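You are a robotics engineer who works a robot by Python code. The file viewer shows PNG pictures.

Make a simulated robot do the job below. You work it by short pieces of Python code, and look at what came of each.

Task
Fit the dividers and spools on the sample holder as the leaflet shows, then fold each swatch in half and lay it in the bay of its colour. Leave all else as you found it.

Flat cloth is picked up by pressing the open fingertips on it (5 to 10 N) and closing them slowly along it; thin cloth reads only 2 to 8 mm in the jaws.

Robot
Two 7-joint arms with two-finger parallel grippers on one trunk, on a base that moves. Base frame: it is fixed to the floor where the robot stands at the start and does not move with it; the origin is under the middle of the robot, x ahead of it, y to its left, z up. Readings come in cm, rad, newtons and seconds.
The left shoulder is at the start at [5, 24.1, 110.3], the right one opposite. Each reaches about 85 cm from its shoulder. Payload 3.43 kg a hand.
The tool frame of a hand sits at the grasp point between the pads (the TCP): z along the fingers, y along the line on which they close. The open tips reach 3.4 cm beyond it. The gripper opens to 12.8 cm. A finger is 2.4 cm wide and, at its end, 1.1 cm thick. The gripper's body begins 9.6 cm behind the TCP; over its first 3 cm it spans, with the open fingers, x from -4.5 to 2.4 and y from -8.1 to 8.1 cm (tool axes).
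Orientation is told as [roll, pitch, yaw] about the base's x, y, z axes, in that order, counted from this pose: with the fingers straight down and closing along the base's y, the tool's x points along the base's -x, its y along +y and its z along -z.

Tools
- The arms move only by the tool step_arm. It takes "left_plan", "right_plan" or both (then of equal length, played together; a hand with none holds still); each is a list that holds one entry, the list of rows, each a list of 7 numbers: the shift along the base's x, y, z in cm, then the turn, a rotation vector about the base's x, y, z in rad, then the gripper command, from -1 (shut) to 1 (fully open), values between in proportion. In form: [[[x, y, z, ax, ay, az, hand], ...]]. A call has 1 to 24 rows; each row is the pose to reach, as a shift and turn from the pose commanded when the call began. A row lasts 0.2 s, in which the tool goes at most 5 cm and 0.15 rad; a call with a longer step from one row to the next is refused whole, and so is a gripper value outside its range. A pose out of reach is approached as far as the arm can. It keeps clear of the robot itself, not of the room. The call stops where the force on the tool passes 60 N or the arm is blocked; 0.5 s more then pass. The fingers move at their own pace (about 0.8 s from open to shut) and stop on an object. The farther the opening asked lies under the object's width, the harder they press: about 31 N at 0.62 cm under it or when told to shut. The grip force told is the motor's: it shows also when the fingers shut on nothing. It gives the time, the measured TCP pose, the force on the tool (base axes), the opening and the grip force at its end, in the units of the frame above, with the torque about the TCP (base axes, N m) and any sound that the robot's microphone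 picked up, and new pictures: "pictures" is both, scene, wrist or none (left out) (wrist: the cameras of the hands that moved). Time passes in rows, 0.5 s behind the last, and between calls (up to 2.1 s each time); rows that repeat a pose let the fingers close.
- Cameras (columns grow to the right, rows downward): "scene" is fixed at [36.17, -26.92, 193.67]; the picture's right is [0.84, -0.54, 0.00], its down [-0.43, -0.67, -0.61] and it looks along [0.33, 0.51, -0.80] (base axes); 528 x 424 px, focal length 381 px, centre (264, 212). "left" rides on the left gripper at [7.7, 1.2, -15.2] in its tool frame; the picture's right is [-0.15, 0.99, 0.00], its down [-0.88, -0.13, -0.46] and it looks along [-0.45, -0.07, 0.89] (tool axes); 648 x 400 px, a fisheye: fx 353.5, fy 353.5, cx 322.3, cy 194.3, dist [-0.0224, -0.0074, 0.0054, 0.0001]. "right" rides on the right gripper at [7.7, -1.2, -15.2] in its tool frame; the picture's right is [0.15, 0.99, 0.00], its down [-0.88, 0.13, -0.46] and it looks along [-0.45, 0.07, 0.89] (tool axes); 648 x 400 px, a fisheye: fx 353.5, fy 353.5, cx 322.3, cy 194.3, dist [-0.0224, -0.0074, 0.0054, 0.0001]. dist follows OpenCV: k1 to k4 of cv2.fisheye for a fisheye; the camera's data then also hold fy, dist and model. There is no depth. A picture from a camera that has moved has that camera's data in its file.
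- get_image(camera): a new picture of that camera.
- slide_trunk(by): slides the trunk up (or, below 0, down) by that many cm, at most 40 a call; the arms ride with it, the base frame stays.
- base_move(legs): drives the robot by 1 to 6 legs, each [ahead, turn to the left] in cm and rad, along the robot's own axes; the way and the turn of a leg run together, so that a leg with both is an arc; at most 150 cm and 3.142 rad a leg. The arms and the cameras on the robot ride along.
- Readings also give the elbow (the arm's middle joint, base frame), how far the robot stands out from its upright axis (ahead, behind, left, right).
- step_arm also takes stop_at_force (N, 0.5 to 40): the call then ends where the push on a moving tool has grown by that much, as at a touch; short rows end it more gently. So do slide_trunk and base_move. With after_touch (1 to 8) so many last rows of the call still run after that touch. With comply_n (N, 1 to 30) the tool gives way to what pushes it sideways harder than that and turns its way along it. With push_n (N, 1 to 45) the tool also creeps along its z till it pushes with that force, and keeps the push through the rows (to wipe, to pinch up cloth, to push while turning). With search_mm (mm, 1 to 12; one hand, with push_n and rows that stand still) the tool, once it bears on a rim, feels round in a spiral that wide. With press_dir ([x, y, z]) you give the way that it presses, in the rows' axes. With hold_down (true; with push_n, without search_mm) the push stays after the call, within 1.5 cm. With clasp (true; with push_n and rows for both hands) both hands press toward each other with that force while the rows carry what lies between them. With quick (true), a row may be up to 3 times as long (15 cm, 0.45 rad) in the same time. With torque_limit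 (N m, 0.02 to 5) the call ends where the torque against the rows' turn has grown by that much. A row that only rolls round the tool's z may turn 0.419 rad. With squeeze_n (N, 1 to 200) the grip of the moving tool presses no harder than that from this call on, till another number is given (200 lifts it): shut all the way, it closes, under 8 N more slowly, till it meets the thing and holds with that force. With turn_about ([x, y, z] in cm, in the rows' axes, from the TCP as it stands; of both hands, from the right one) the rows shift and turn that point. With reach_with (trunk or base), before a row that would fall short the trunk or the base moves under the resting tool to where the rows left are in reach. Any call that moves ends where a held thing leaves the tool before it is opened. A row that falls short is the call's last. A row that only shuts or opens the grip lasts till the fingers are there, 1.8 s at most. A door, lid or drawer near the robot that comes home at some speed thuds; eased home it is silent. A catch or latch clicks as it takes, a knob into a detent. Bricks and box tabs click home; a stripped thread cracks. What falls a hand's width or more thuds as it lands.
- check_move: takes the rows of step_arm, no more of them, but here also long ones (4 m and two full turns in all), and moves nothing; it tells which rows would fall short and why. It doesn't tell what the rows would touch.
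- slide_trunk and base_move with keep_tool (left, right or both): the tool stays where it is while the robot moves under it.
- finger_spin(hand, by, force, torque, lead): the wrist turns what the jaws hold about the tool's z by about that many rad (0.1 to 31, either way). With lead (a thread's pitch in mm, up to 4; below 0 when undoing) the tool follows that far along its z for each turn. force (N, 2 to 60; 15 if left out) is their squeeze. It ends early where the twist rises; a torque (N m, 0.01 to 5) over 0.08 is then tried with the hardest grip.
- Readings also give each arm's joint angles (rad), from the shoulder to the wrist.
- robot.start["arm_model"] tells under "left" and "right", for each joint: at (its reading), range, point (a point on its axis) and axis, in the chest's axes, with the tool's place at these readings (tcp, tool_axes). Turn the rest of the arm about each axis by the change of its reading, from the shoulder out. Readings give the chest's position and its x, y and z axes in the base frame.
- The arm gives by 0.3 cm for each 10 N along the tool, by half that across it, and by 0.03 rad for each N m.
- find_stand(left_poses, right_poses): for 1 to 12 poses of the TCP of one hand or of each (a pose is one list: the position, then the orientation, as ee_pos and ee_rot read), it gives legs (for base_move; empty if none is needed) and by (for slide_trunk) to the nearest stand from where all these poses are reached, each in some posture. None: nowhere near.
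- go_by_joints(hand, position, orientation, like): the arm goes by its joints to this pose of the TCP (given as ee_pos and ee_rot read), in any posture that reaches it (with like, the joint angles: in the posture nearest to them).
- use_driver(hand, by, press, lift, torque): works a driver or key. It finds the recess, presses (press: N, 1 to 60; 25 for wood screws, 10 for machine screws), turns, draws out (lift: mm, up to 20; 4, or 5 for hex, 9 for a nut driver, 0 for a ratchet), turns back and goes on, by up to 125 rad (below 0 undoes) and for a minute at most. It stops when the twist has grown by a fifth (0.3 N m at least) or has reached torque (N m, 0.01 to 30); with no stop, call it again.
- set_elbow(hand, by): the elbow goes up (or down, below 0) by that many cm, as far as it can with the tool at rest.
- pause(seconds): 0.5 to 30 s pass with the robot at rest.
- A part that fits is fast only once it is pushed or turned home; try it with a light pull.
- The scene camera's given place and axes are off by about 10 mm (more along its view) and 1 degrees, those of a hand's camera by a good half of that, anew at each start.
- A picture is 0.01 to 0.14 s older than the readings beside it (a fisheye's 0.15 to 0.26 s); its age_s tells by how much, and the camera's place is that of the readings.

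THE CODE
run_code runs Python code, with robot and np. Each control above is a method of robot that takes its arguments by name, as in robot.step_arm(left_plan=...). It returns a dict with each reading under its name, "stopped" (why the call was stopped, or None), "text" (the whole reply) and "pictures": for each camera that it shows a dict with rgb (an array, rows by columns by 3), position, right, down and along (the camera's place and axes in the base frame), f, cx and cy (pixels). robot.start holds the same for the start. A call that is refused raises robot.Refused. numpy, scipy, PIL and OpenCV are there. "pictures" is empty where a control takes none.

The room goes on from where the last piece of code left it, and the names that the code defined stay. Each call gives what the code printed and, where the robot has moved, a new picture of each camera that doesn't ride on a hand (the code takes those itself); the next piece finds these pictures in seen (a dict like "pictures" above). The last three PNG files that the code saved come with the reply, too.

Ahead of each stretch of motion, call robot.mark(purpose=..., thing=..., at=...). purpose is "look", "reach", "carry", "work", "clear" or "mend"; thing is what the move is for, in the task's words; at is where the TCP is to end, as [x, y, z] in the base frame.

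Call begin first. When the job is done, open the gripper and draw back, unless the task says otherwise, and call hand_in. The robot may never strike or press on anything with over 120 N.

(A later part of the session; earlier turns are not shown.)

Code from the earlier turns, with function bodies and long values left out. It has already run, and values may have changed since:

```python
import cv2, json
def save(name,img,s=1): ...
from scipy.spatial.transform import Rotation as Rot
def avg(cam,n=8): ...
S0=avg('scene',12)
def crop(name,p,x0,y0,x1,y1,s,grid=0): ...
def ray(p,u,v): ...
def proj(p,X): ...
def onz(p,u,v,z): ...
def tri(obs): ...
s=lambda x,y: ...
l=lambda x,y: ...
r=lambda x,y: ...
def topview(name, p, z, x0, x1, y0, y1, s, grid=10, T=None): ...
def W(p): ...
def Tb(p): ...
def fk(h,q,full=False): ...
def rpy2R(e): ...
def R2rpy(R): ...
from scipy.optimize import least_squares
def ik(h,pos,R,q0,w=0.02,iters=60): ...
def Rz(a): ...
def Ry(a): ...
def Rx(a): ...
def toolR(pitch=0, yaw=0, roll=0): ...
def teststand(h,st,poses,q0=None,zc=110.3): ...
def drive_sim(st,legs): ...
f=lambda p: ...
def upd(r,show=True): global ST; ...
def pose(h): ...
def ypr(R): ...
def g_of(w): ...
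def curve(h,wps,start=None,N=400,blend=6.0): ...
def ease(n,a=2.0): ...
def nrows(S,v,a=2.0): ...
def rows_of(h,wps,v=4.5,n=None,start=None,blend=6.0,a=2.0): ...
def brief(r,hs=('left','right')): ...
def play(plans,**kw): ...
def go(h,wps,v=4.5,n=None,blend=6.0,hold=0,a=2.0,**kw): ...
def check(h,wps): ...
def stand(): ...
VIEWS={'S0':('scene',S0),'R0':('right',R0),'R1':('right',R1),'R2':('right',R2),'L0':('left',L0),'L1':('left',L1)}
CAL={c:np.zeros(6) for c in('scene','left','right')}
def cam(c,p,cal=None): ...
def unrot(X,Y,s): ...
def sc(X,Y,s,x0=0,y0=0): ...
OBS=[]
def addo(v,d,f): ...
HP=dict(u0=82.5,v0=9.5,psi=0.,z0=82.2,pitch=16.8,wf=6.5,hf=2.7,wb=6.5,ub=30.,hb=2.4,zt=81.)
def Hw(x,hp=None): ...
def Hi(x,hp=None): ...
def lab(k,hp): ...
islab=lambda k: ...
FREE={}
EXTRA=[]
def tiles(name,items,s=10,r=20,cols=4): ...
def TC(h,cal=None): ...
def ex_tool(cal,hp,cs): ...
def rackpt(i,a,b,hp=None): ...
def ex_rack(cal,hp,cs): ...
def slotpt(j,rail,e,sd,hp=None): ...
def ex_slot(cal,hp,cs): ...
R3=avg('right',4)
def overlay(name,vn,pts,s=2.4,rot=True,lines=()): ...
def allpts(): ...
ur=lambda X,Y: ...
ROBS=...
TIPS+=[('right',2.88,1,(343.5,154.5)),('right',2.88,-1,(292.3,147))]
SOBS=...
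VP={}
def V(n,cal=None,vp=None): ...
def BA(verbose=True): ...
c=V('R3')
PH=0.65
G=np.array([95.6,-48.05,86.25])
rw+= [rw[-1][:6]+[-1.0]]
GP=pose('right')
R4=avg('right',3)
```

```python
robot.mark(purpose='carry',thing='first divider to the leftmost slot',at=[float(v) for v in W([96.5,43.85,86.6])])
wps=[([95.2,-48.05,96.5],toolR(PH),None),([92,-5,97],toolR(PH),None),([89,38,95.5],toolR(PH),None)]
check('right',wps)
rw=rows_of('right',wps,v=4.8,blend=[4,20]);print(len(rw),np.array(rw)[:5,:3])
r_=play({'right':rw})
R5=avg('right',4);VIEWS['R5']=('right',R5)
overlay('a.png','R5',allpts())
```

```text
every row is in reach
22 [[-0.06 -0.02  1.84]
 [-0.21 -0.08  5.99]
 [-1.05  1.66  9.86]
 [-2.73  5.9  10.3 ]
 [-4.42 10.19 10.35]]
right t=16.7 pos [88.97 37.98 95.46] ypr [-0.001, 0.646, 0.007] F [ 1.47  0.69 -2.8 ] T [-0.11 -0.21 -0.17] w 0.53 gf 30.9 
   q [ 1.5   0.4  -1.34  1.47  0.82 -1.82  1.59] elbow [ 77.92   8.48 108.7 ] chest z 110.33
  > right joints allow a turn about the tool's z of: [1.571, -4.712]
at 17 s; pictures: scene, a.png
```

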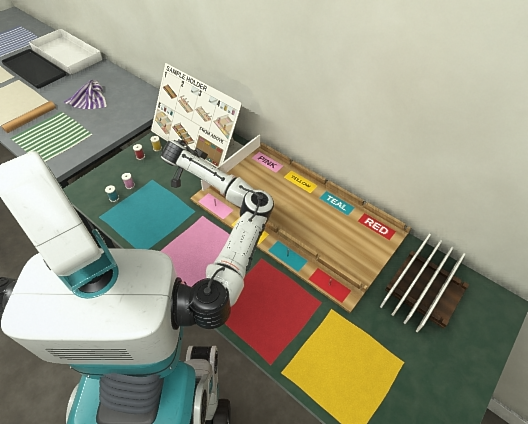

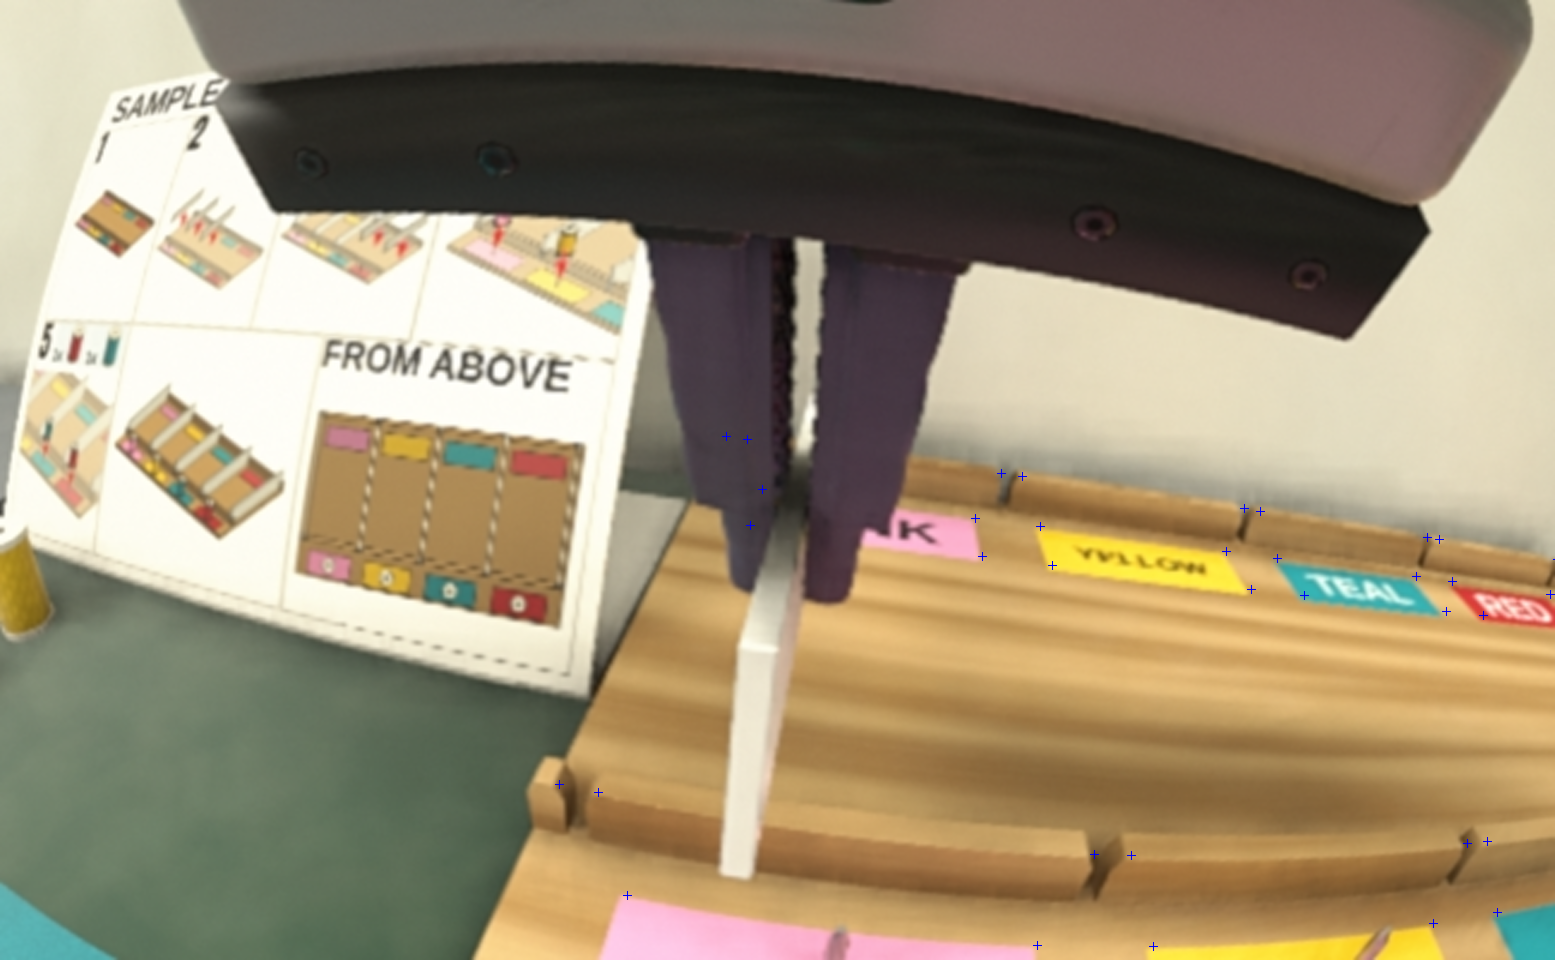

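```python
# rectify the leaflet
c=V('R5'); BR=np.array([98.4,45.9,80.9]);up=np.array([15.5,0,25.4]);up/=np.linalg.norm(up)
aa,bb=np.meshgrid(np.arange(43,-1,-1/34),np.arange(31,-1,-1/34))
Pw=BR+aa[...,None]*np.array([0,1,0])+bb[...,None]*up
uv=proj(c,Pw).astype(np.float32)
save('a.png',cv2.remap(R5['rgb'].astype(np.uint8),uv[...,0],uv[...,1],cv2.INTER_CUBIC))
tiles('b.png',[(R5,ur(575,785)),(R5,ur(1105,855)),(R5,ur(1470,845)),(R5,ur(1008,475)),(R5,ur(1246,515)),(R5,ur(1428,542)),(R5,ur(757,648)),(R5,ur(737,875))])
def edge_pts(c,A,B,n=14,rad=4,trim=.15):
    img=c['rgb'].astype(np.float32); out=[]
    for t in np.linspace(trim,1-trim,n):
        X=A+(B-A)*t; p=proj(c,X); d=proj(c,X+(B-A)*.01)-p; d/=np.linalg.norm(d); nn=np.array([-d[1],d[0]])
        ss=np.arange(-rad-1,rad+1.01,.25); P_=p+ss[:,None]*nn
        if (P_<1).any() or (P_[:,0]>img.shape[1]-2).any() or (P_[:,1]>img.shape[0]-2).any(): continue
        pr=np.mean([cv2.remap(img,(P_[:,0]+k*d[0]).astype(np.float32)[None],(P_[:,1]+k*d[1]).astype(np.float32)[None],cv2.INTER_LINEAR)[0] for k in(-1,0,1)],0)
        g=np.linalg.norm(pr[4:]-pr[:-4],axis=1); sm=ss[2:-2]; i=g.argmax()
        if i<4 or i>len(g)-5 or g[i]<10: continue
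        wv=np.clip(g-g[i]*.5,0,None)*(abs(sm-sm[i])<2); out.append(p+nn*(wv@sm)/wv.sum())
    return np.array(out)
def fitplane(c,pts):
    D=np.array([ray(c,*p)[1] for p in pts]); keep=np.ones(len(D),bool)
    for _ in range(3):
        nrm=np.linalg.svd(D[keep])[2][-1]; e=abs(D@nrm)*353; keep=e<max(.3,2.5*np.median(e))
    return nrm,np.sqrt((e[keep]**2).mean()),keep.sum()
def autolab(vn,names,rad=4):
    c=V(vn); got={}
    for nm in names:
        ks=['NL','FL','FR','NR']; C=[lab(nm+k,HP) for k in ks]; pl=[]
        for i in range(4):
            e=edge_pts(c,C[i],C[(i+1)%4],rad=rad)
            pl.append(fitplane(c,e) if len(e)>=6 else None)
        for i in range(4):
            a,b=pl[i-1],pl[i]
            if a is None or b is None or max(a[1],b[1])>.35: continue
            d=np.cross(a[0],b[0]); d*=np.sign(d@c['along']); xy=proj(c,c['position']+d)
            if np.linalg.norm(xy-proj(c,C[i]))<rad*1.6 and 0<xy[0]<648 and -3<xy[1]<400: got[nm+ks[i]]=xy
    return got
for vn,names in (('R1',['f0','f1','f2','b3']),('R2',['f1','f2','f3','b0','b3']),('R5',['b1','b2'])):
    g=autolab(vn,names); old={k:xy for v,k,xy in OBS if v==vn}
    print(vn,{k:(np.round(xy-proj(V(vn),lab(k,HP)),1).tolist(), np.round(xy-old[k],1).tolist() if k in old else None) for k,xy in g.items()})
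```

```text
R1 {'f0FL': ([-0.9, 0.5], [-0.7, -0.2]), 'f0FR': ([-1.8, -0.0], [-1.9, 1.2]), 'f1NL': ([0.9, -0.3], [0.8, -0.4]), 'f1FL': ([-0.9, 0.8], [-1.5, 0.8]), 'f1FR': ([-1.5, 0.3], [-0.9, -0.2]), 'f1NR': ([-0.1, -1.2], [-0.2, -0.4]), 'f2NL': ([0.1, -0.1], [0.3, -0.6]), 'f2FL': ([-0.6, 0.1], [-1.2, 0.3]), 'b3FL': ([1.0, -3.7], [0.5, -2.9]), 'b3FR': ([1.2, -4.1], [1.5, -5.4])}
R2 {'f1FL': ([0.3, 1.0], [0.3, 1.1]), 'f1FR': ([-0.4, 0.7], [-0.3, 0.9]), 'f2NL': ([0.5, 0.0], [0.7, -0.3]), 'f2FL': ([0.0, 0.3], [0.2, 0.3]), 'f2FR': ([0.1, 0.4], [-0.7, 0.3]), 'f2NR': ([0.2, -0.3], [-0.2, -0.6]), 'f3NL': ([0.6, -0.2], [0.4, -0.0]), 'f3FL': ([0.1, 0.4], [0.6, 0.3]), 'f3FR': ([0.1, 0.3], [-0.3, 0.1]), 'f3NR': ([0.4, -0.3], [0.8, -0.3]), 'b3FL': ([0.9, -2.8], [1.3, -2.9]), 'b3FR': ([0.5, -3.2], [0.4, -3.0])}
R5 {'b1NL': ([1.5, -2.0], None), 'b1FL': ([2.2, -0.5], None), 'b1FR': ([1.6, -0.7], None), 'b1NR': ([0.9, -2.4], None), 'b2FL': ([1.5, -1.5], None), 'b2FR': ([2.4, -1.4], None)}
at 17 s; pictures: a.png, b.png
```

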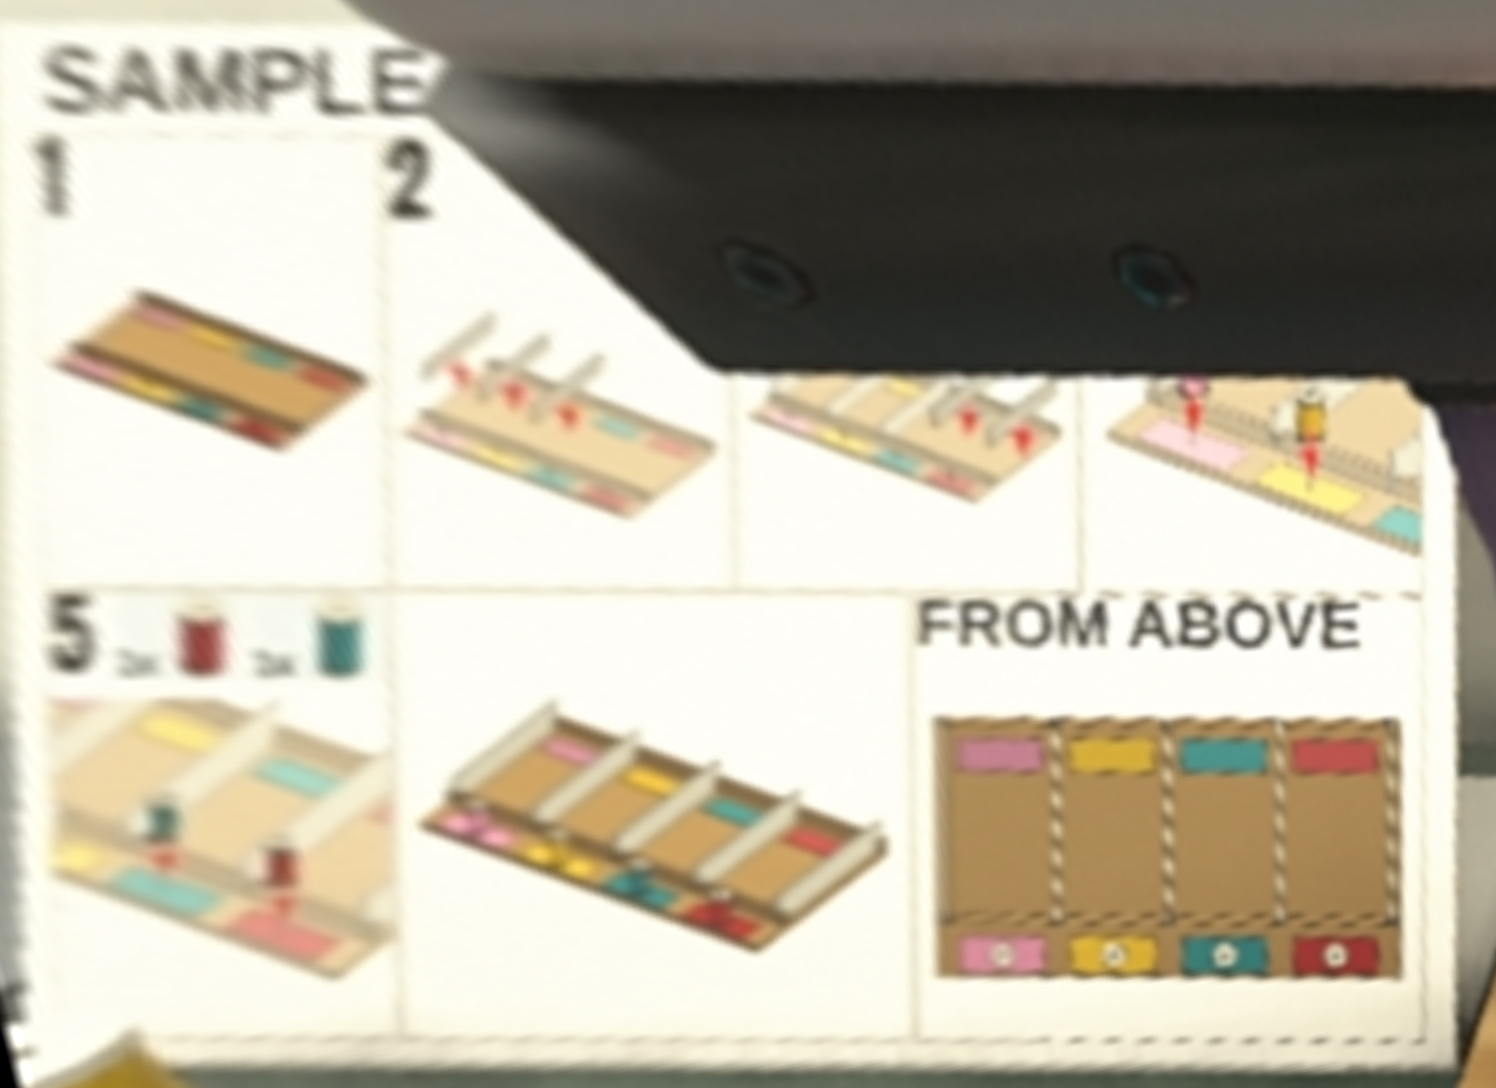

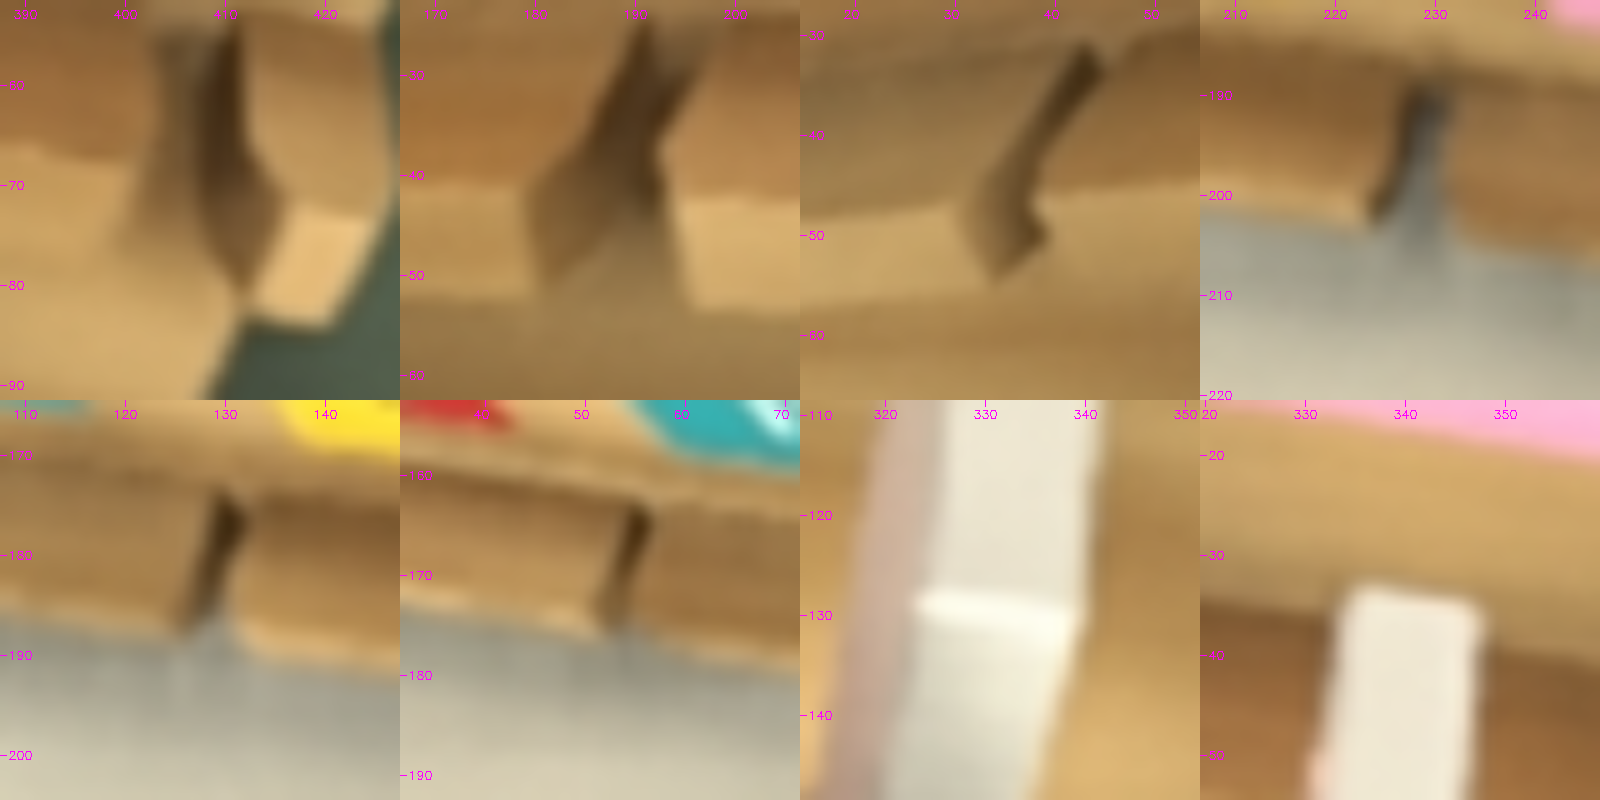

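```python
SOBS+=[('R5',0,'f',0,-1,(400.3,68.2)),('R5',0,'f',0,1,(416.2,71.3)),('R5',0,'f',1,1,(412,82.7)),('R5',1,'f',0,-1,(178.3,41.3)),('R5',1,'f',0,1,(194.2,42.3)),('R5',1,'f',1,-1,(180,52.3)),('R5',1,'f',1,1,(195.8,53.3)),('R5',2,'f',0,-1,(29.5,47.3)),('R5',2,'f',0,1,(37.8,46.5)),('R5',1,'b',0,-1,(222.5,199.7)),('R5',2,'b',0,1,(131,186.8))]
SOBS[:]=[o for o in SOBS if not(o[0]=='R1' and o[2]=='b')]
BOBS=[('R5',1,(229.2,188.5)),('R5',2,(130.6,174)),('R5',3,(55.2,162.8)),('R3',4,(460.3,219.3)),('R2',3,(352.5,254.2)),('R2',4,(252.5,238.3))]
def ex_b(cal,hp,cs): return np.concatenate([(proj(cs[v],Hw([hp['sb'],(2-j)*hp['pitch'],0],hp))-xy)/[.6,1.2] for v,j,xy in BOBS])
EXTRA.append(ex_b)
ROBS+=[('R4',3,0,1,ur(505,603)),('R4',2,0,1,ur(301,559)),('R4',1,0,1,ur(153,522)),('R4',0,0,1,ur(49,493)),('R4',3,0,0,ur(531,835)),('R4',2,0,0,ur(356,785)),('R4',1,0,0,ur(217,737)),('R4',0,0,0,ur(112,691)),('R4',0,1,1,ur(544,245)),('R4',1,1,1,ur(616,250))]
sol=BA(False)
def setlab(vn,names,rad):
    g=autolab(vn,names,rad)
    OBS[:]=[o for o in OBS if not(o[0]==vn and o[1] in g)]+[(vn,k,xy) for k,xy in g.items()]
    return {k:np.round(xy-proj(V(vn),lab(k,HP)),1).tolist() for k,xy in g.items()}
print(setlab('R1',['f1','f2'],3));print(setlab('R2',['f1','f2','f3'],3));print(setlab('R5',['b1','b2'],2))
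sol=BA()
# board in the hand
c=TC('right')
for xy in [(331.3,128.5),(341.2,33.3)]:
    o,d=ray(c,*xy); print('near end on y=0',o+d*(0-o[1])/d[1])
Gp,GRm=GP
for b,xy in ((1,(331.3,128.5)),(0,(341.2,33.3))):
    X=GRm.T@(rackpt(4,0,b)-Gp); o,d=ray(c,*xy); print(X,o+d*((X-o)@d))
print(slotpt(0,'f',0,0),slotpt(0,'b',1,0),rackpt(4,0,0),rackpt(4,1,0))
```

```text
{'f1NL': [0.9, -0.3], 'f1FL': [-1.0, 0.8], 'f1FR': [-1.5, 0.2], 'f1NR': [-0.1, -1.2], 'f2NL': [0.0, -0.1], 'f2FL': [-0.6, 0.1]}
{'f1NL': [1.1, -0.3], 'f1FL': [0.3, 1.0], 'f1FR': [-0.5, 0.6], 'f1NR': [0.3, -0.7], 'f2NL': [0.5, -0.0], 'f2FL': [0.0, 0.3], 'f2FR': [0.1, 0.4], 'f2NR': [0.1, -0.3], 'f3NL': [0.5, -0.2], 'f3FL': [0.1, 0.4], 'f3FR': [0.1, 0.4], 'f3NR': [0.4, -0.2]}
{'b1NL': [0.7, -1.0], 'b1FL': [1.4, 0.3], 'b1FR': [1.0, 0.3], 'b1NR': [0.1, -1.2], 'b2NL': [0.2, -1.1], 'b2FL': [1.0, -0.4], 'b2FR': [1.9, -0.3], 'b2NR': [0.9, -0.9]}
scene [-0.3  -0.23  2.2 ] [0.0139, 0.0109, -0.0001] sd [0.42 0.43 0.23] [0.0031, 0.0031, 0.0018]
left [ 0.06 -0.28  0.24] [0.0053, 0.001, -0.0001] sd [0.3  0.41 0.79] [0.0081, 0.0064, 0.0078]
right [ 0.48 -0.2  -0.73] [-0.0105, -0.0019, -0.0061] sd [0.03 0.11 0.12] [0.0016, 0.0014, 0.0014]
u0=85.713(0.124) v0=9.903(0.065) psi=0.000(0.001) z0=81.169(0.134) pitch=17.010(0.027) wf=6.479(0.019) hf=2.783(0.016) wb=6.477(0.025) ub=30.501(0.074) hb=2.413(0.029) zt=79.874(0.179) ta=1.088(0.114) tz=3.394(0.068) tg=0.058(0.039) s1x=2.473(0.206) s1y=2.809(0.099) s1z=-10.702(0.208) s2y=5.118(0.178) ru=89.493(0.134) rv=-32.095(0.071) rpsi=0.001(0.002) rs=3.986(0.015) rzb=80.952(0.139) rH=5.444(0.037) rL=31.378(0.142) su=4.808(0.035) sd=1.210(0.039) sh=2.309(0.047) sm=0.660(0.018) sb=35.022(0.139)
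S0 rms 0.26  
R0 rms 0.18 [ 0.01 -0.01 -0.  ] [-0.0004, -0.0001, -0.0005]
R1 rms 0.63 [-0.   -0.    0.05] [-0.0016, -0.0008, -0.0017]
R2 rms 0.67 [-0.01  0.05 -0.01] [0.0037, 0.0004, 0.0012]
L0 rms 0.06 [-0.01  0.01 -0.01] [0.0002, 0.0002, 0.0]
R3 rms 0.3 [ 0.02  0.   -0.  ] [0.001, 0.0002, 0.0003]
R5 rms 0.5 [ 0.01 -0.03  0.04] [-0.0021, -0.001, 0.0]
near end on y=0 [ 4.73  0.   -4.01]
near end on y=0 [7.96 0.   0.01]
[ 4.75 -0.01 -3.78] [ 4.67  0.01 -3.8 ]
[8.06 0.01 0.55] [7.95 0.03 0.54]
[90.51 43.92 83.48] [121.94  43.93  83.48] [ 89.51 -48.04  80.95] [120.89 -48.    80.95]
at 17 s; pictures: none, as the robot has not moved
```

```python
robot.mark(purpose='carry',thing='first divider to the leftmost slot',at=[float(v) for v in W([96.55,43.92,86.5])])
r_=go('right',[([96.55,43.92,89.7],toolR(0.653),None)],v=3.5,hold=1)
R6=avg('right',3);VIEWS['R6']=('right',R6)
overlay('a.png','R6',allpts())
```

```text
right t=18.2 pos [96.61 43.88 89.71] ypr [-0.001, 0.653, 0.002] F [ 1.22  0.56 -0.7 ] T [-0.11 -0.11 -0.18] w 0.53 gf 31.0 
   q [ 1.45  0.17 -1.37  0.87  0.73 -1.5   1.38] elbow [ 74.53  14.77 107.1 ] chest z 110.33
  > right joints allow a turn about the tool's z of: [1.745, -4.538]
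at 18 s; pictures: scene, a.png
```

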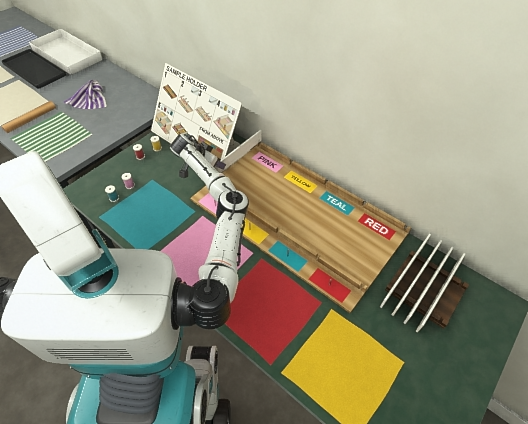

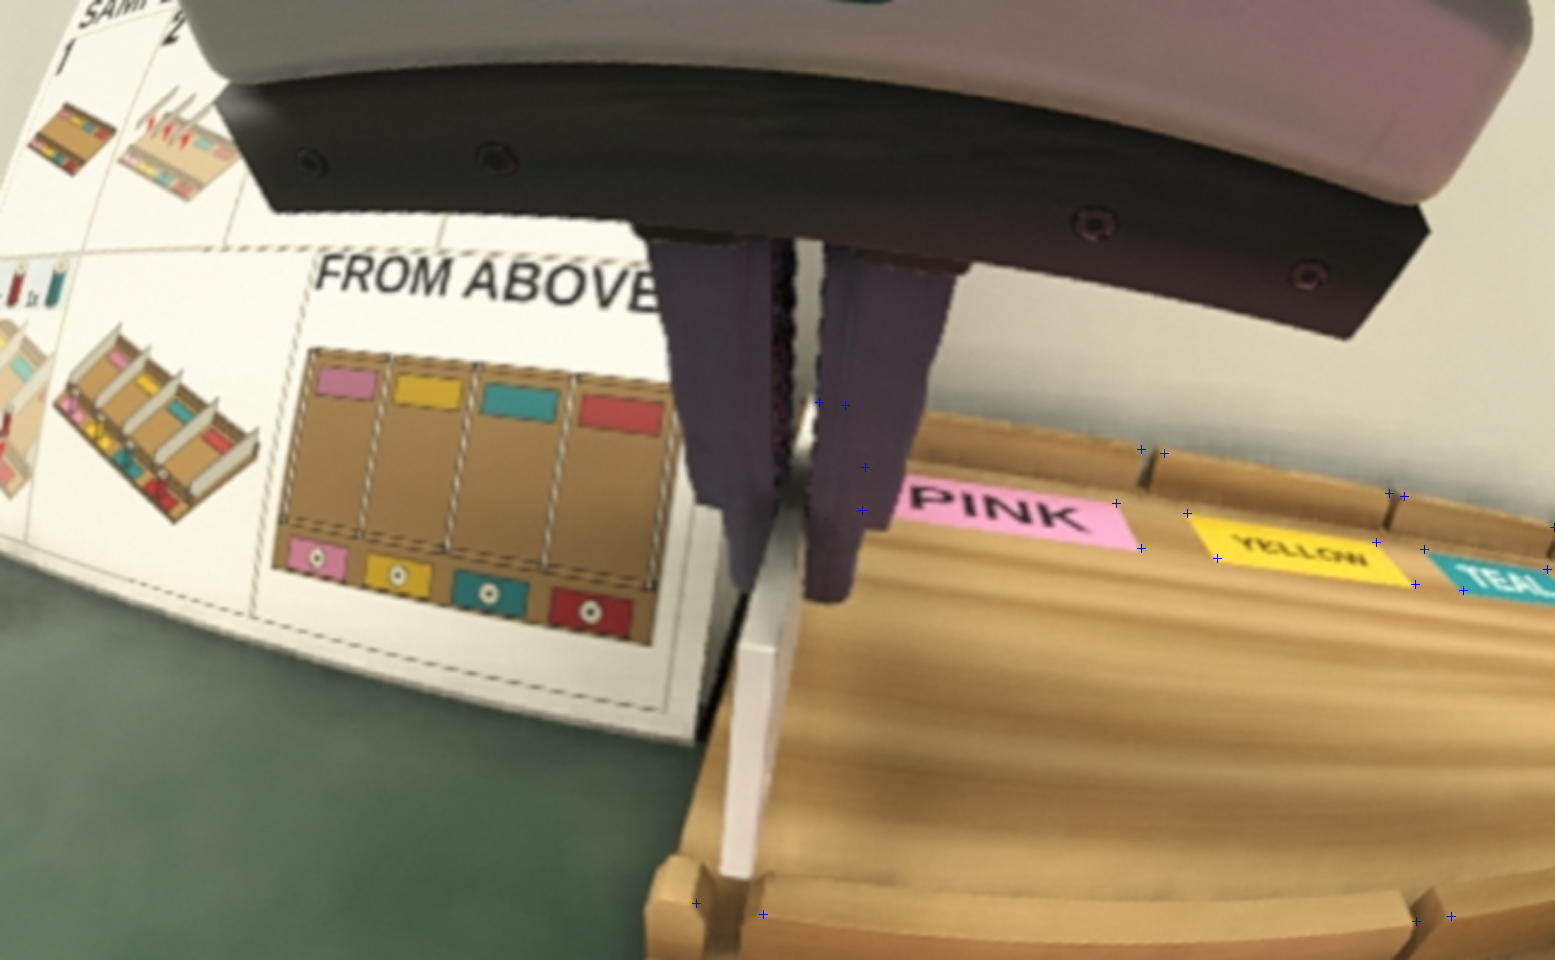

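```python
robot.mark(purpose='work',thing='press first divider into its slots',at=[float(v) for v in W([96.6,43.95,86.5])])
r_=go('right',[([96.6,43.95,86.3],toolR(0.653,0.001),None)],v=0.5,a=1,stop_at_force=10)
R7=avg('right',2);VIEWS['R7']=('right',R7)
overlay('a.png','R7',allpts()+[Hw([HP['su'],2*HP['pitch'],z]) for z in (0,5.45)])
del VIEWS['R7']
```

```text
right t=20.1 pos [96.6  43.96 86.48] ypr [-0.001, 0.655, 0.003] F [1.7  0.41 1.  ] T [-0.07  0.18 -0.32] w 0.53 gf 30.8 
   q [ 1.42  0.16 -1.43  0.84  0.73 -1.44  1.42] elbow [ 74.18  14.98 105.9 ] chest z 110.32
  > right joints allow a turn about the tool's z of: [1.745, -4.538]
at 20 s; pictures: scene, a.png
```

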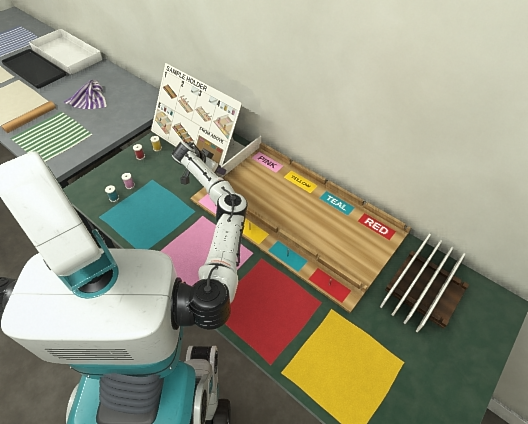

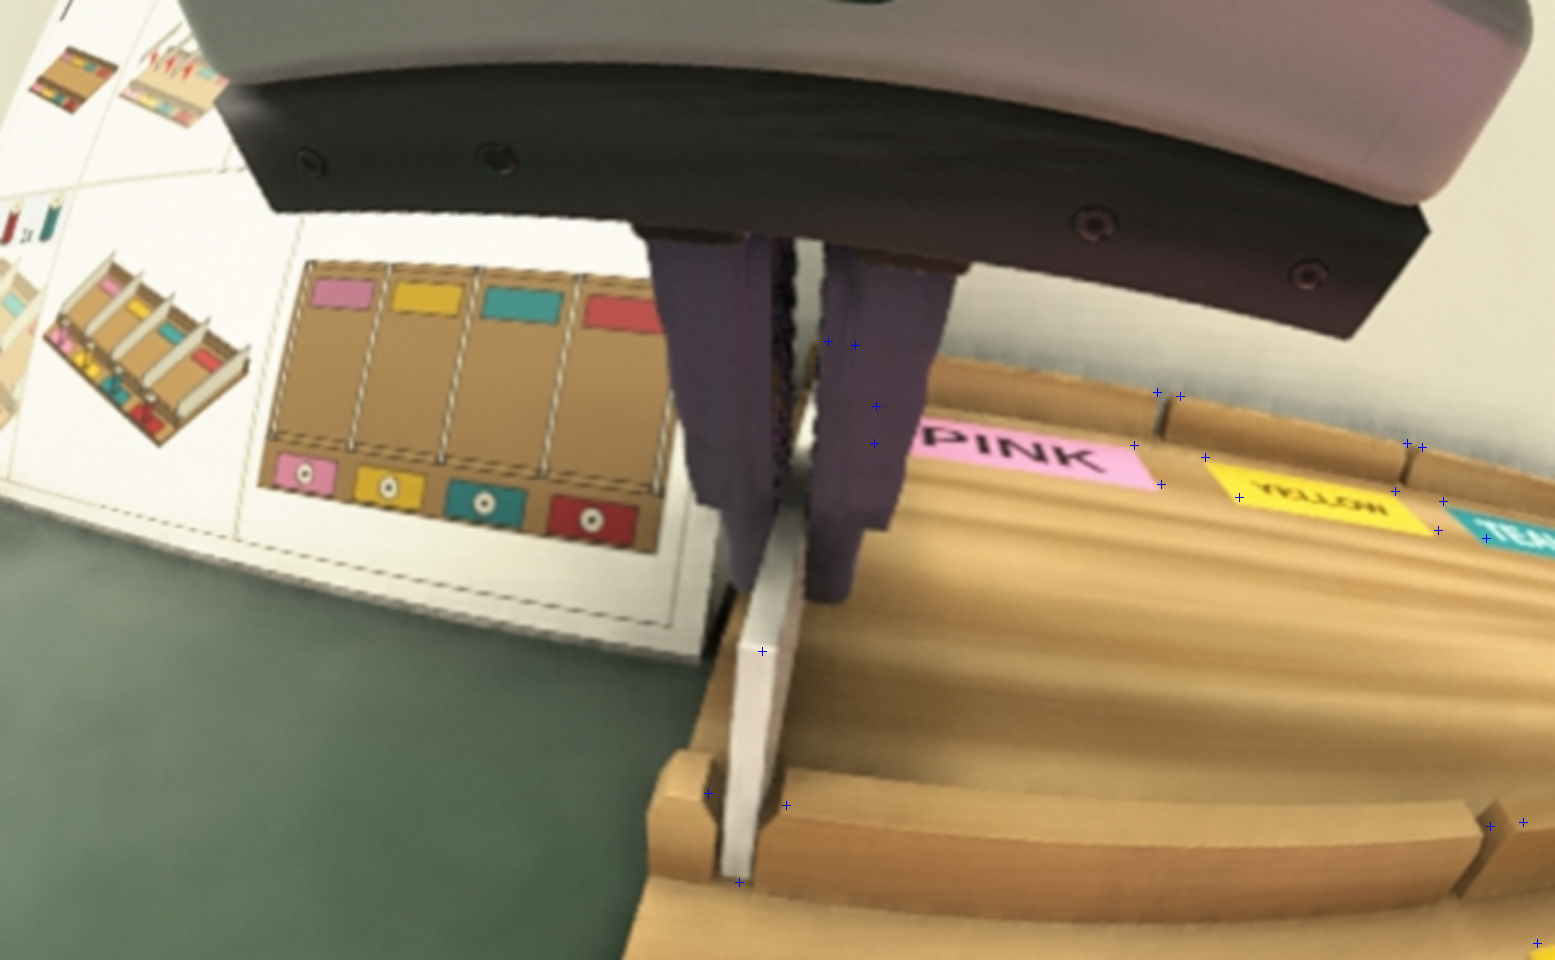

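```python
r_=play({'right':[[0,0,0,0,0,0,-1]]*4},push_n=15,press_dir=[0,0,-1])
R7=avg('right',2)
overlay('a.png',cam('right',R7),allpts()+[Hw([HP['su'],2*HP['pitch'],z]) for z in (0,5.45)])
```

```text
right t=21.1 pos [96.59 43.97 86.47] ypr [-0.003, 0.655, 0.005] F [ 1.82 -0.88 14.1 ] T [-0.14  0.39 -0.4 ] w 0.53 gf 31.1 
   q [ 1.42  0.15 -1.42  0.83  0.73 -1.43  1.41] elbow [ 74.11  15.11 105.8 ] chest z 110.33
  > left_mean force: [0.85, 1.72, -0.37]
  > right_mean force: [1.79, 0.06, 10.5]
  > right joints allow a turn about the tool's z of: [1.745, -4.538]
at 21 s; pictures: scene, a.png
```

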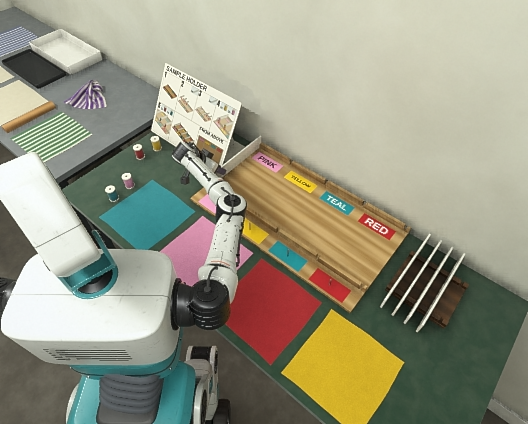

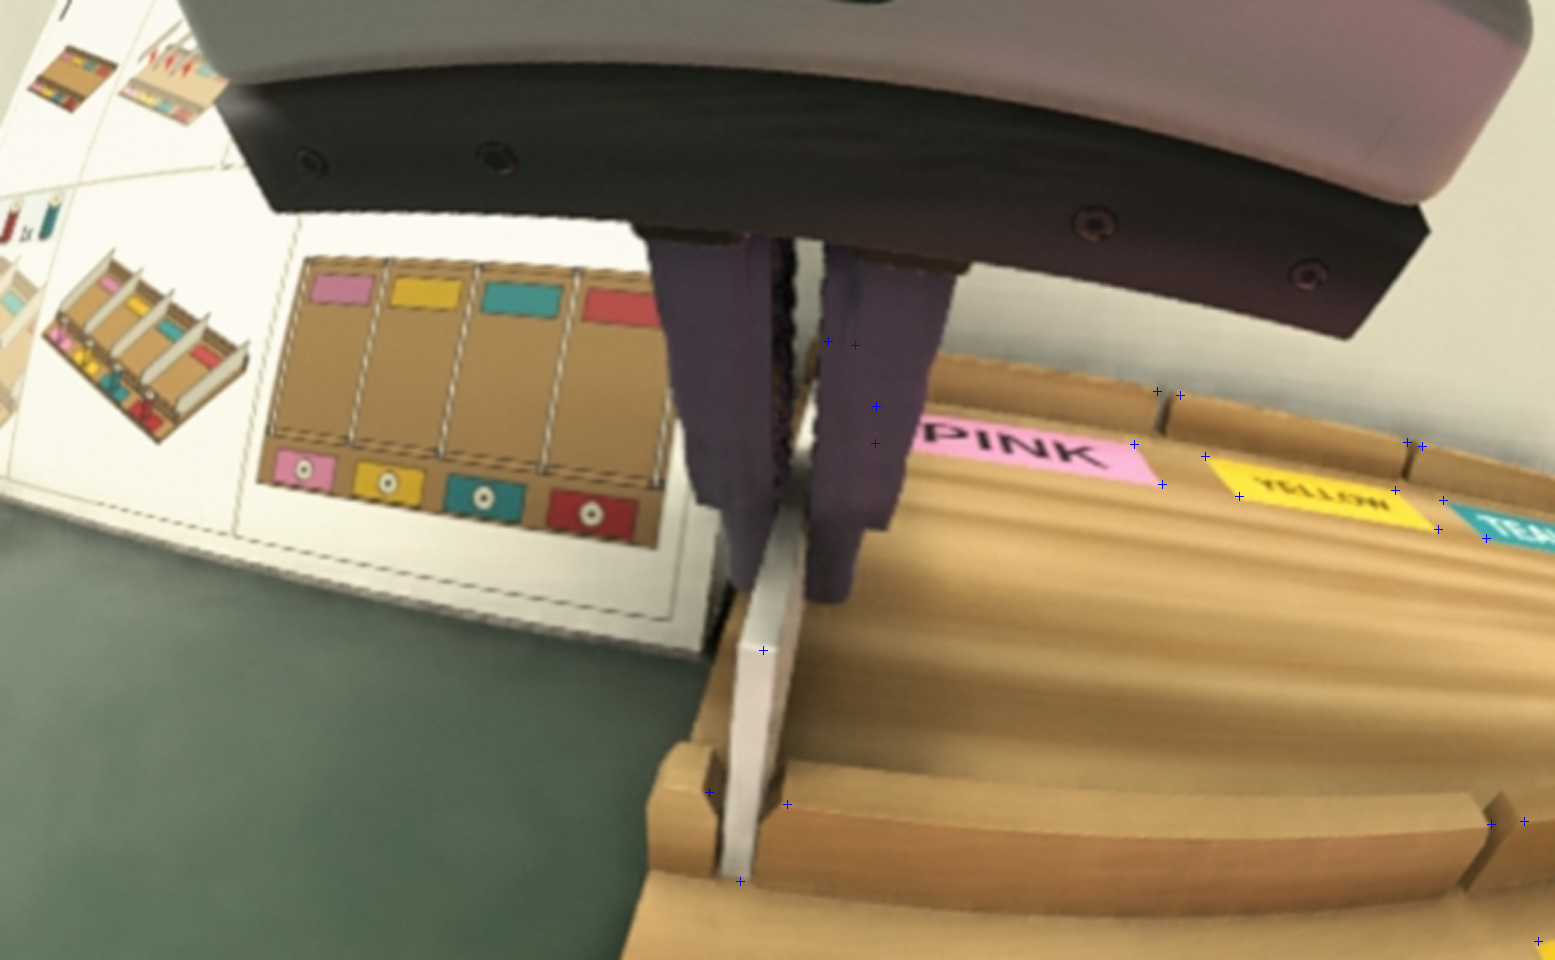

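```python
robot.mark(purpose='work',thing='try first divider with a light pull',at=[float(v) for v in W([96.6,43.95,86.7])])
r_=play({'right':[[0,0,0.25,0,0,0,-1],[0,0,0.5,0,0,0,-1],[0,0,0.5,0,0,0,-1]]})
R8=avg('right',2)
tiles('a.png',[(R7,ur(740,850)),(R8,ur(740,850))],s=8,r=40,cols=2)
```

```text
right t=21.8 pos [96.58 43.98 86.47] ypr [-0.003, 0.655, 0.003] F [ 2.03 -0.21  7.5 ] T [-0.11  0.25 -0.41] w 0.53 gf 31.6 
   q [ 1.42  0.15 -1.42  0.84  0.73 -1.44  1.41] elbow [ 74.21  15.08 105.8 ] chest z 110.31
  > right joints allow a turn about the tool's z of: [1.745, -4.538]
at 22 s; pictures: scene, a.png
```

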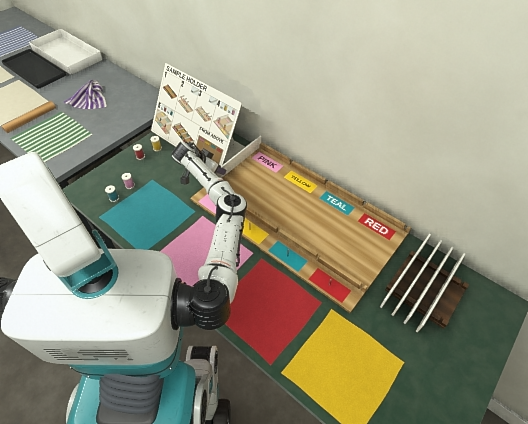

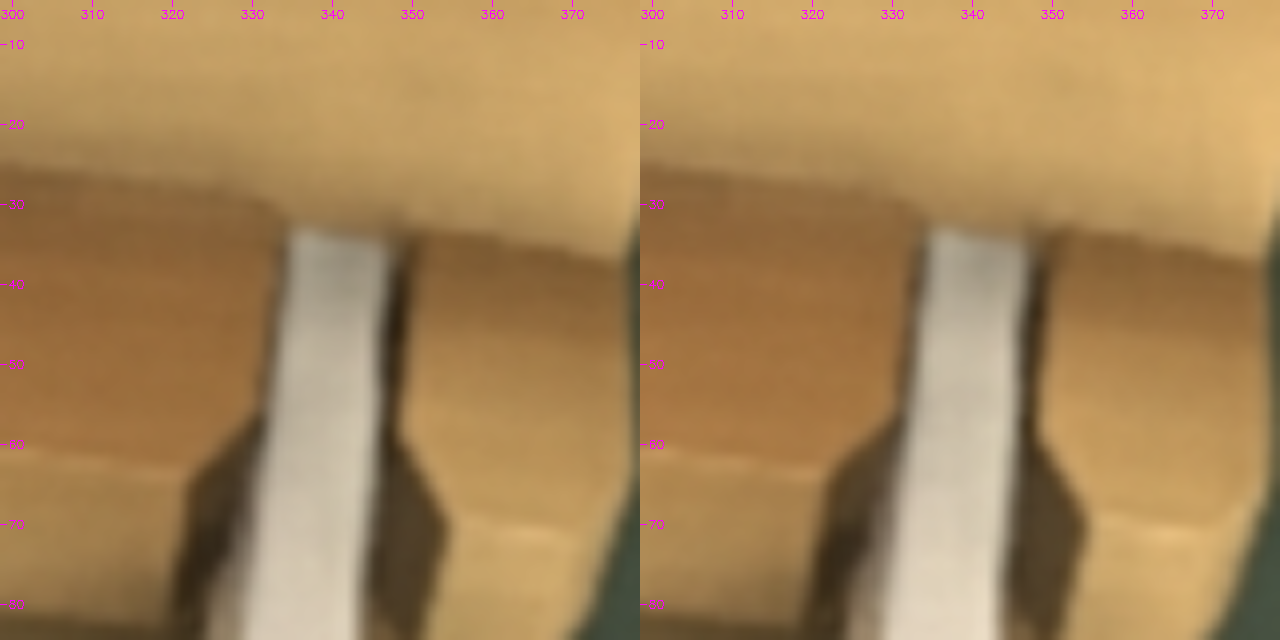

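```python
r_=play({'right':[[0,0,0.45,0,0,0,-1],[0,0,0.9,0,0,0,-1],[0,0,0.9,0,0,0,-1]]})
R8=avg('right',2)
tiles('a.png',[(R7,ur(740,850)),(R8,ur(740,850))],s=8,r=40,cols=2)
```

```text
right t=22.6 pos [96.55 43.97 86.89] ypr [0.001, 0.651, 0.002] F [ 2.23  0.77 -3.8 ] T [-0.11 -0.18 -0.31] w 0.53 gf 30.8 
   q [ 1.42  0.16 -1.42  0.84  0.73 -1.45  1.41] elbow [ 74.27  14.95 106.  ] chest z 110.31
  > right joints allow a turn about the tool's z of: [1.745, -4.538]
at 23 s; pictures: scene, a.png
```

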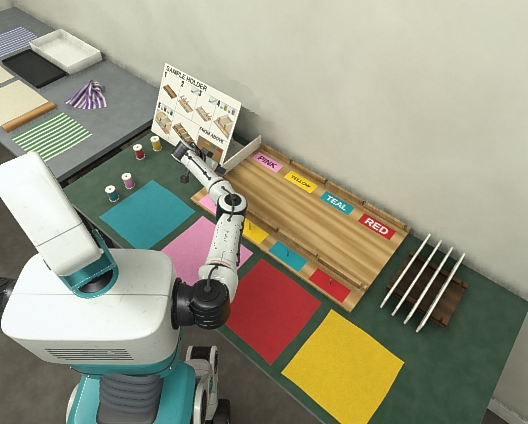

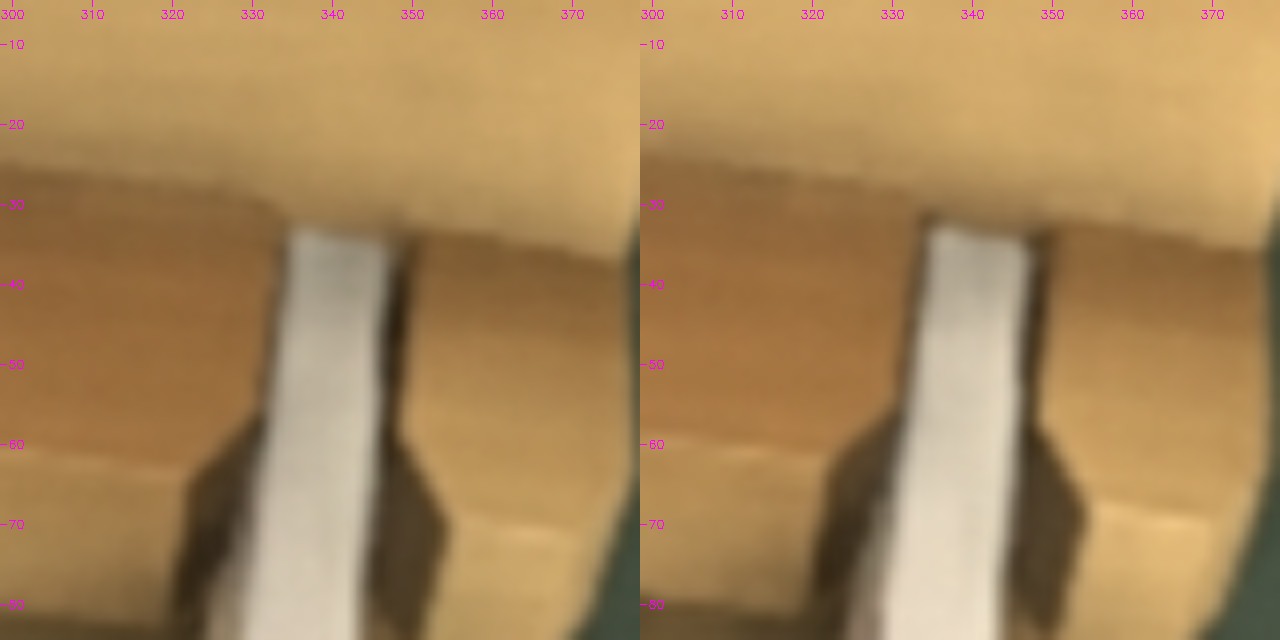

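```python
def shift(pa,pb,xy,r=14):
    x,y=int(xy[0]),int(xy[1]); g=lambda p:cv2.cvtColor(p['rgb'].astype(np.float32),cv2.COLOR_RGB2GRAY)
    a=g(pa);b=g(pb); t=a[max(0,y-r):y+r,x-r:x+r]; M=np.array([[1,0,x-r],[0,1,max(0,y-r)]],np.float32)
    try: _,M=cv2.findTransformECC(t,b,M,cv2.MOTION_TRANSLATION,(3,100,1e-6),None,1)
    except Exception as e: return None
    return np.array([M[0,2]-(x-r),M[1,2]-max(0,y-r)])
c7=cam('right',R7);c8=cam('right',R8)
def on_leaf(c,xy):
    o,d=ray(c,*xy); n=np.cross(up,[0,1,0]); return o+d*((BR-o)@n)/(d@n)
for nm,xy,z in [('leaf1',ur(590,515),None),('leaf2',ur(305,470),None),('leaf3',ur(150,400),None),('railL',ur(670,770),83.5),('rail1',ur(1490,820),83.5),('PINK',ur(1050,450),81.2),('YELLOW',ur(1320,495),81.2),('slotb1',ur(1165,410),82.5),('board',ur(757,648),86.6)]:
    X=on_leaf(c7,xy) if z is None else onz(c7,*xy,z)
    print(nm,X,'pred',proj(c8,X)-proj(c7,X),'obs',shift(R7,R8,xy))
S3=avg('scene',4)
for nm,xy in [('pinkf',(215,204)),('cornerL',(194,198)),('redf',(329,284)),('PINK',(267,161)),('RED',(377,226))]: print(nm,shift(S0,S3,xy,8))
```

```text
leaf1 [99.91 49.67 83.37] pred [-0.15 -4.82] obs [-0.56 -1.11]
leaf2 [99.92 59.31 83.39] pred [-1.01 -4.  ] obs [-0.09 -0.36]
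leaf3 [100.73  67.48  84.71] pred [-1.03 -3.32] obs [-0.55 -0.18]
railL [90.86 45.34 83.5 ] pred [ 0.29 -6.26] obs [-0.39 -1.71]
rail1 [90.63 27.55 83.5 ] pred [ 5.06 -6.06] obs [ 1.77 -2.09]
PINK [115.86  33.89  81.2 ] pred [ 0.85 -2.86] obs [ 0.05 -0.79]
YELLOW [115.62  19.22  81.2 ] pred [ 1.25 -2.9 ] obs [ 0.17 -1.15]
slotb1 [120.98  26.81  82.5 ] pred [ 0.78 -2.57] obs [-0.02 -0.67]
board [90.57 44.02 86.6 ] pred [ 1.11 -9.17] obs [ 0.08 -0.16]
pinkf None
cornerL [0.01 0.03]
redf [0.01 0.  ]
PINK [-0.01 -0.03]
RED [0.01 0.01]
at 23 s; pictures: none, as the robot has not moved
```

```python
r_=play({'right':[[0,0,0.3,0,0,0,-1],[0,0,0.55,0,0,0,-1],[0,0,0.55,0,0,0,-1]]})
R9=avg('right',2);c9=cam('right',R9)
for nm,xy,z in [('leaf1',ur(590,515),None),('railL',ur(670,770),83.5),('PINK',ur(1050,450),81.2),('board',ur(757,648),86.6)]:
    X=on_leaf(c7,xy) if z is None else onz(c7,*xy,z)
    print(nm,X,'pred',proj(c9,X)-proj(c7,X),'obs',shift(R7,R9,xy))
tiles('a.png',[(R7,ur(740,850)),(R9,ur(740,850))],s=8,r=40,cols=2)
print(r_['text'])
```

```text
right t=23.2 pos [96.54 43.95 87.42] ypr [-0.001, 0.651, 0.002] F [ 1.85  0.89 -3.6 ] T [-0.13 -0.25 -0.36] w 0.53 gf 30.4 
   q [ 1.43  0.16 -1.41  0.85  0.73 -1.46  1.4 ] elbow [ 74.37  14.92 106.3 ] chest z 110.32
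  > right joints allow a turn about the tool's z of: [1.745, -4.538]
leaf1 [99.91 49.67 83.37] pred [  0.29 -11.83] obs None
railL [90.86 45.34 83.5 ] pred [  1.23 -14.35] obs [  0.8  -12.65]
PINK [115.86  33.89  81.2 ] pred [ 2.25 -7.33] obs None
board [90.57 44.02 86.6 ] pred [  3.18 -20.08] obs [-0.02 -0.78]
time_s: 23.2
left_ee_pos: [-16.82, 68.57, 100.27]
left_ee_rot: [0.002, 0.0, 0.993]
left_ft_force: [0.9, 1.5, -0.2]
left_torque: [-0.22, 0.22, 0.09]
left_gripper_width: 12.8
left_gripper_force: 0.0
left_joint angles: [0.997, 2.293, -0.967, 1.826, 1.963, -1.616, -0.344]
left_elbow: [-22.0, 39.0, 121.7]
right_ee_pos: [79.17, 70.6, 87.42]
right_ee_rot: [0.002, -0.651, 0.3]
right_ft_force: [1.5, 1.4, -3.6]
right_torque: [-0.05, -0.28, -0.36]
right_gripper_width: 0.53
right_gripper_force: 30.4
right_joint angles: [1.429, 0.161, -1.41, 0.852, 0.735, -1.456, 1.403]
right_elbow: [66.6, 36.3, 106.3]
right joints allow a turn about the tool's z of: [1.745, -4.538]
trunk travel left (down, up): [-27.4, 12.7]
robot x, y, heading: [24.33, 21.44, 0.989]
stands out: [74.0, 28.0, 68.0, 34.0]
chest position: [24.34, 21.3, 110.32]
chest axes: [[0.5476, 0.8367, -0.0001], [-0.8367, 0.5476, 0.0], [0.0, 0.0, 1.0]]
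at 23 s; pictures: scene, a.png
```

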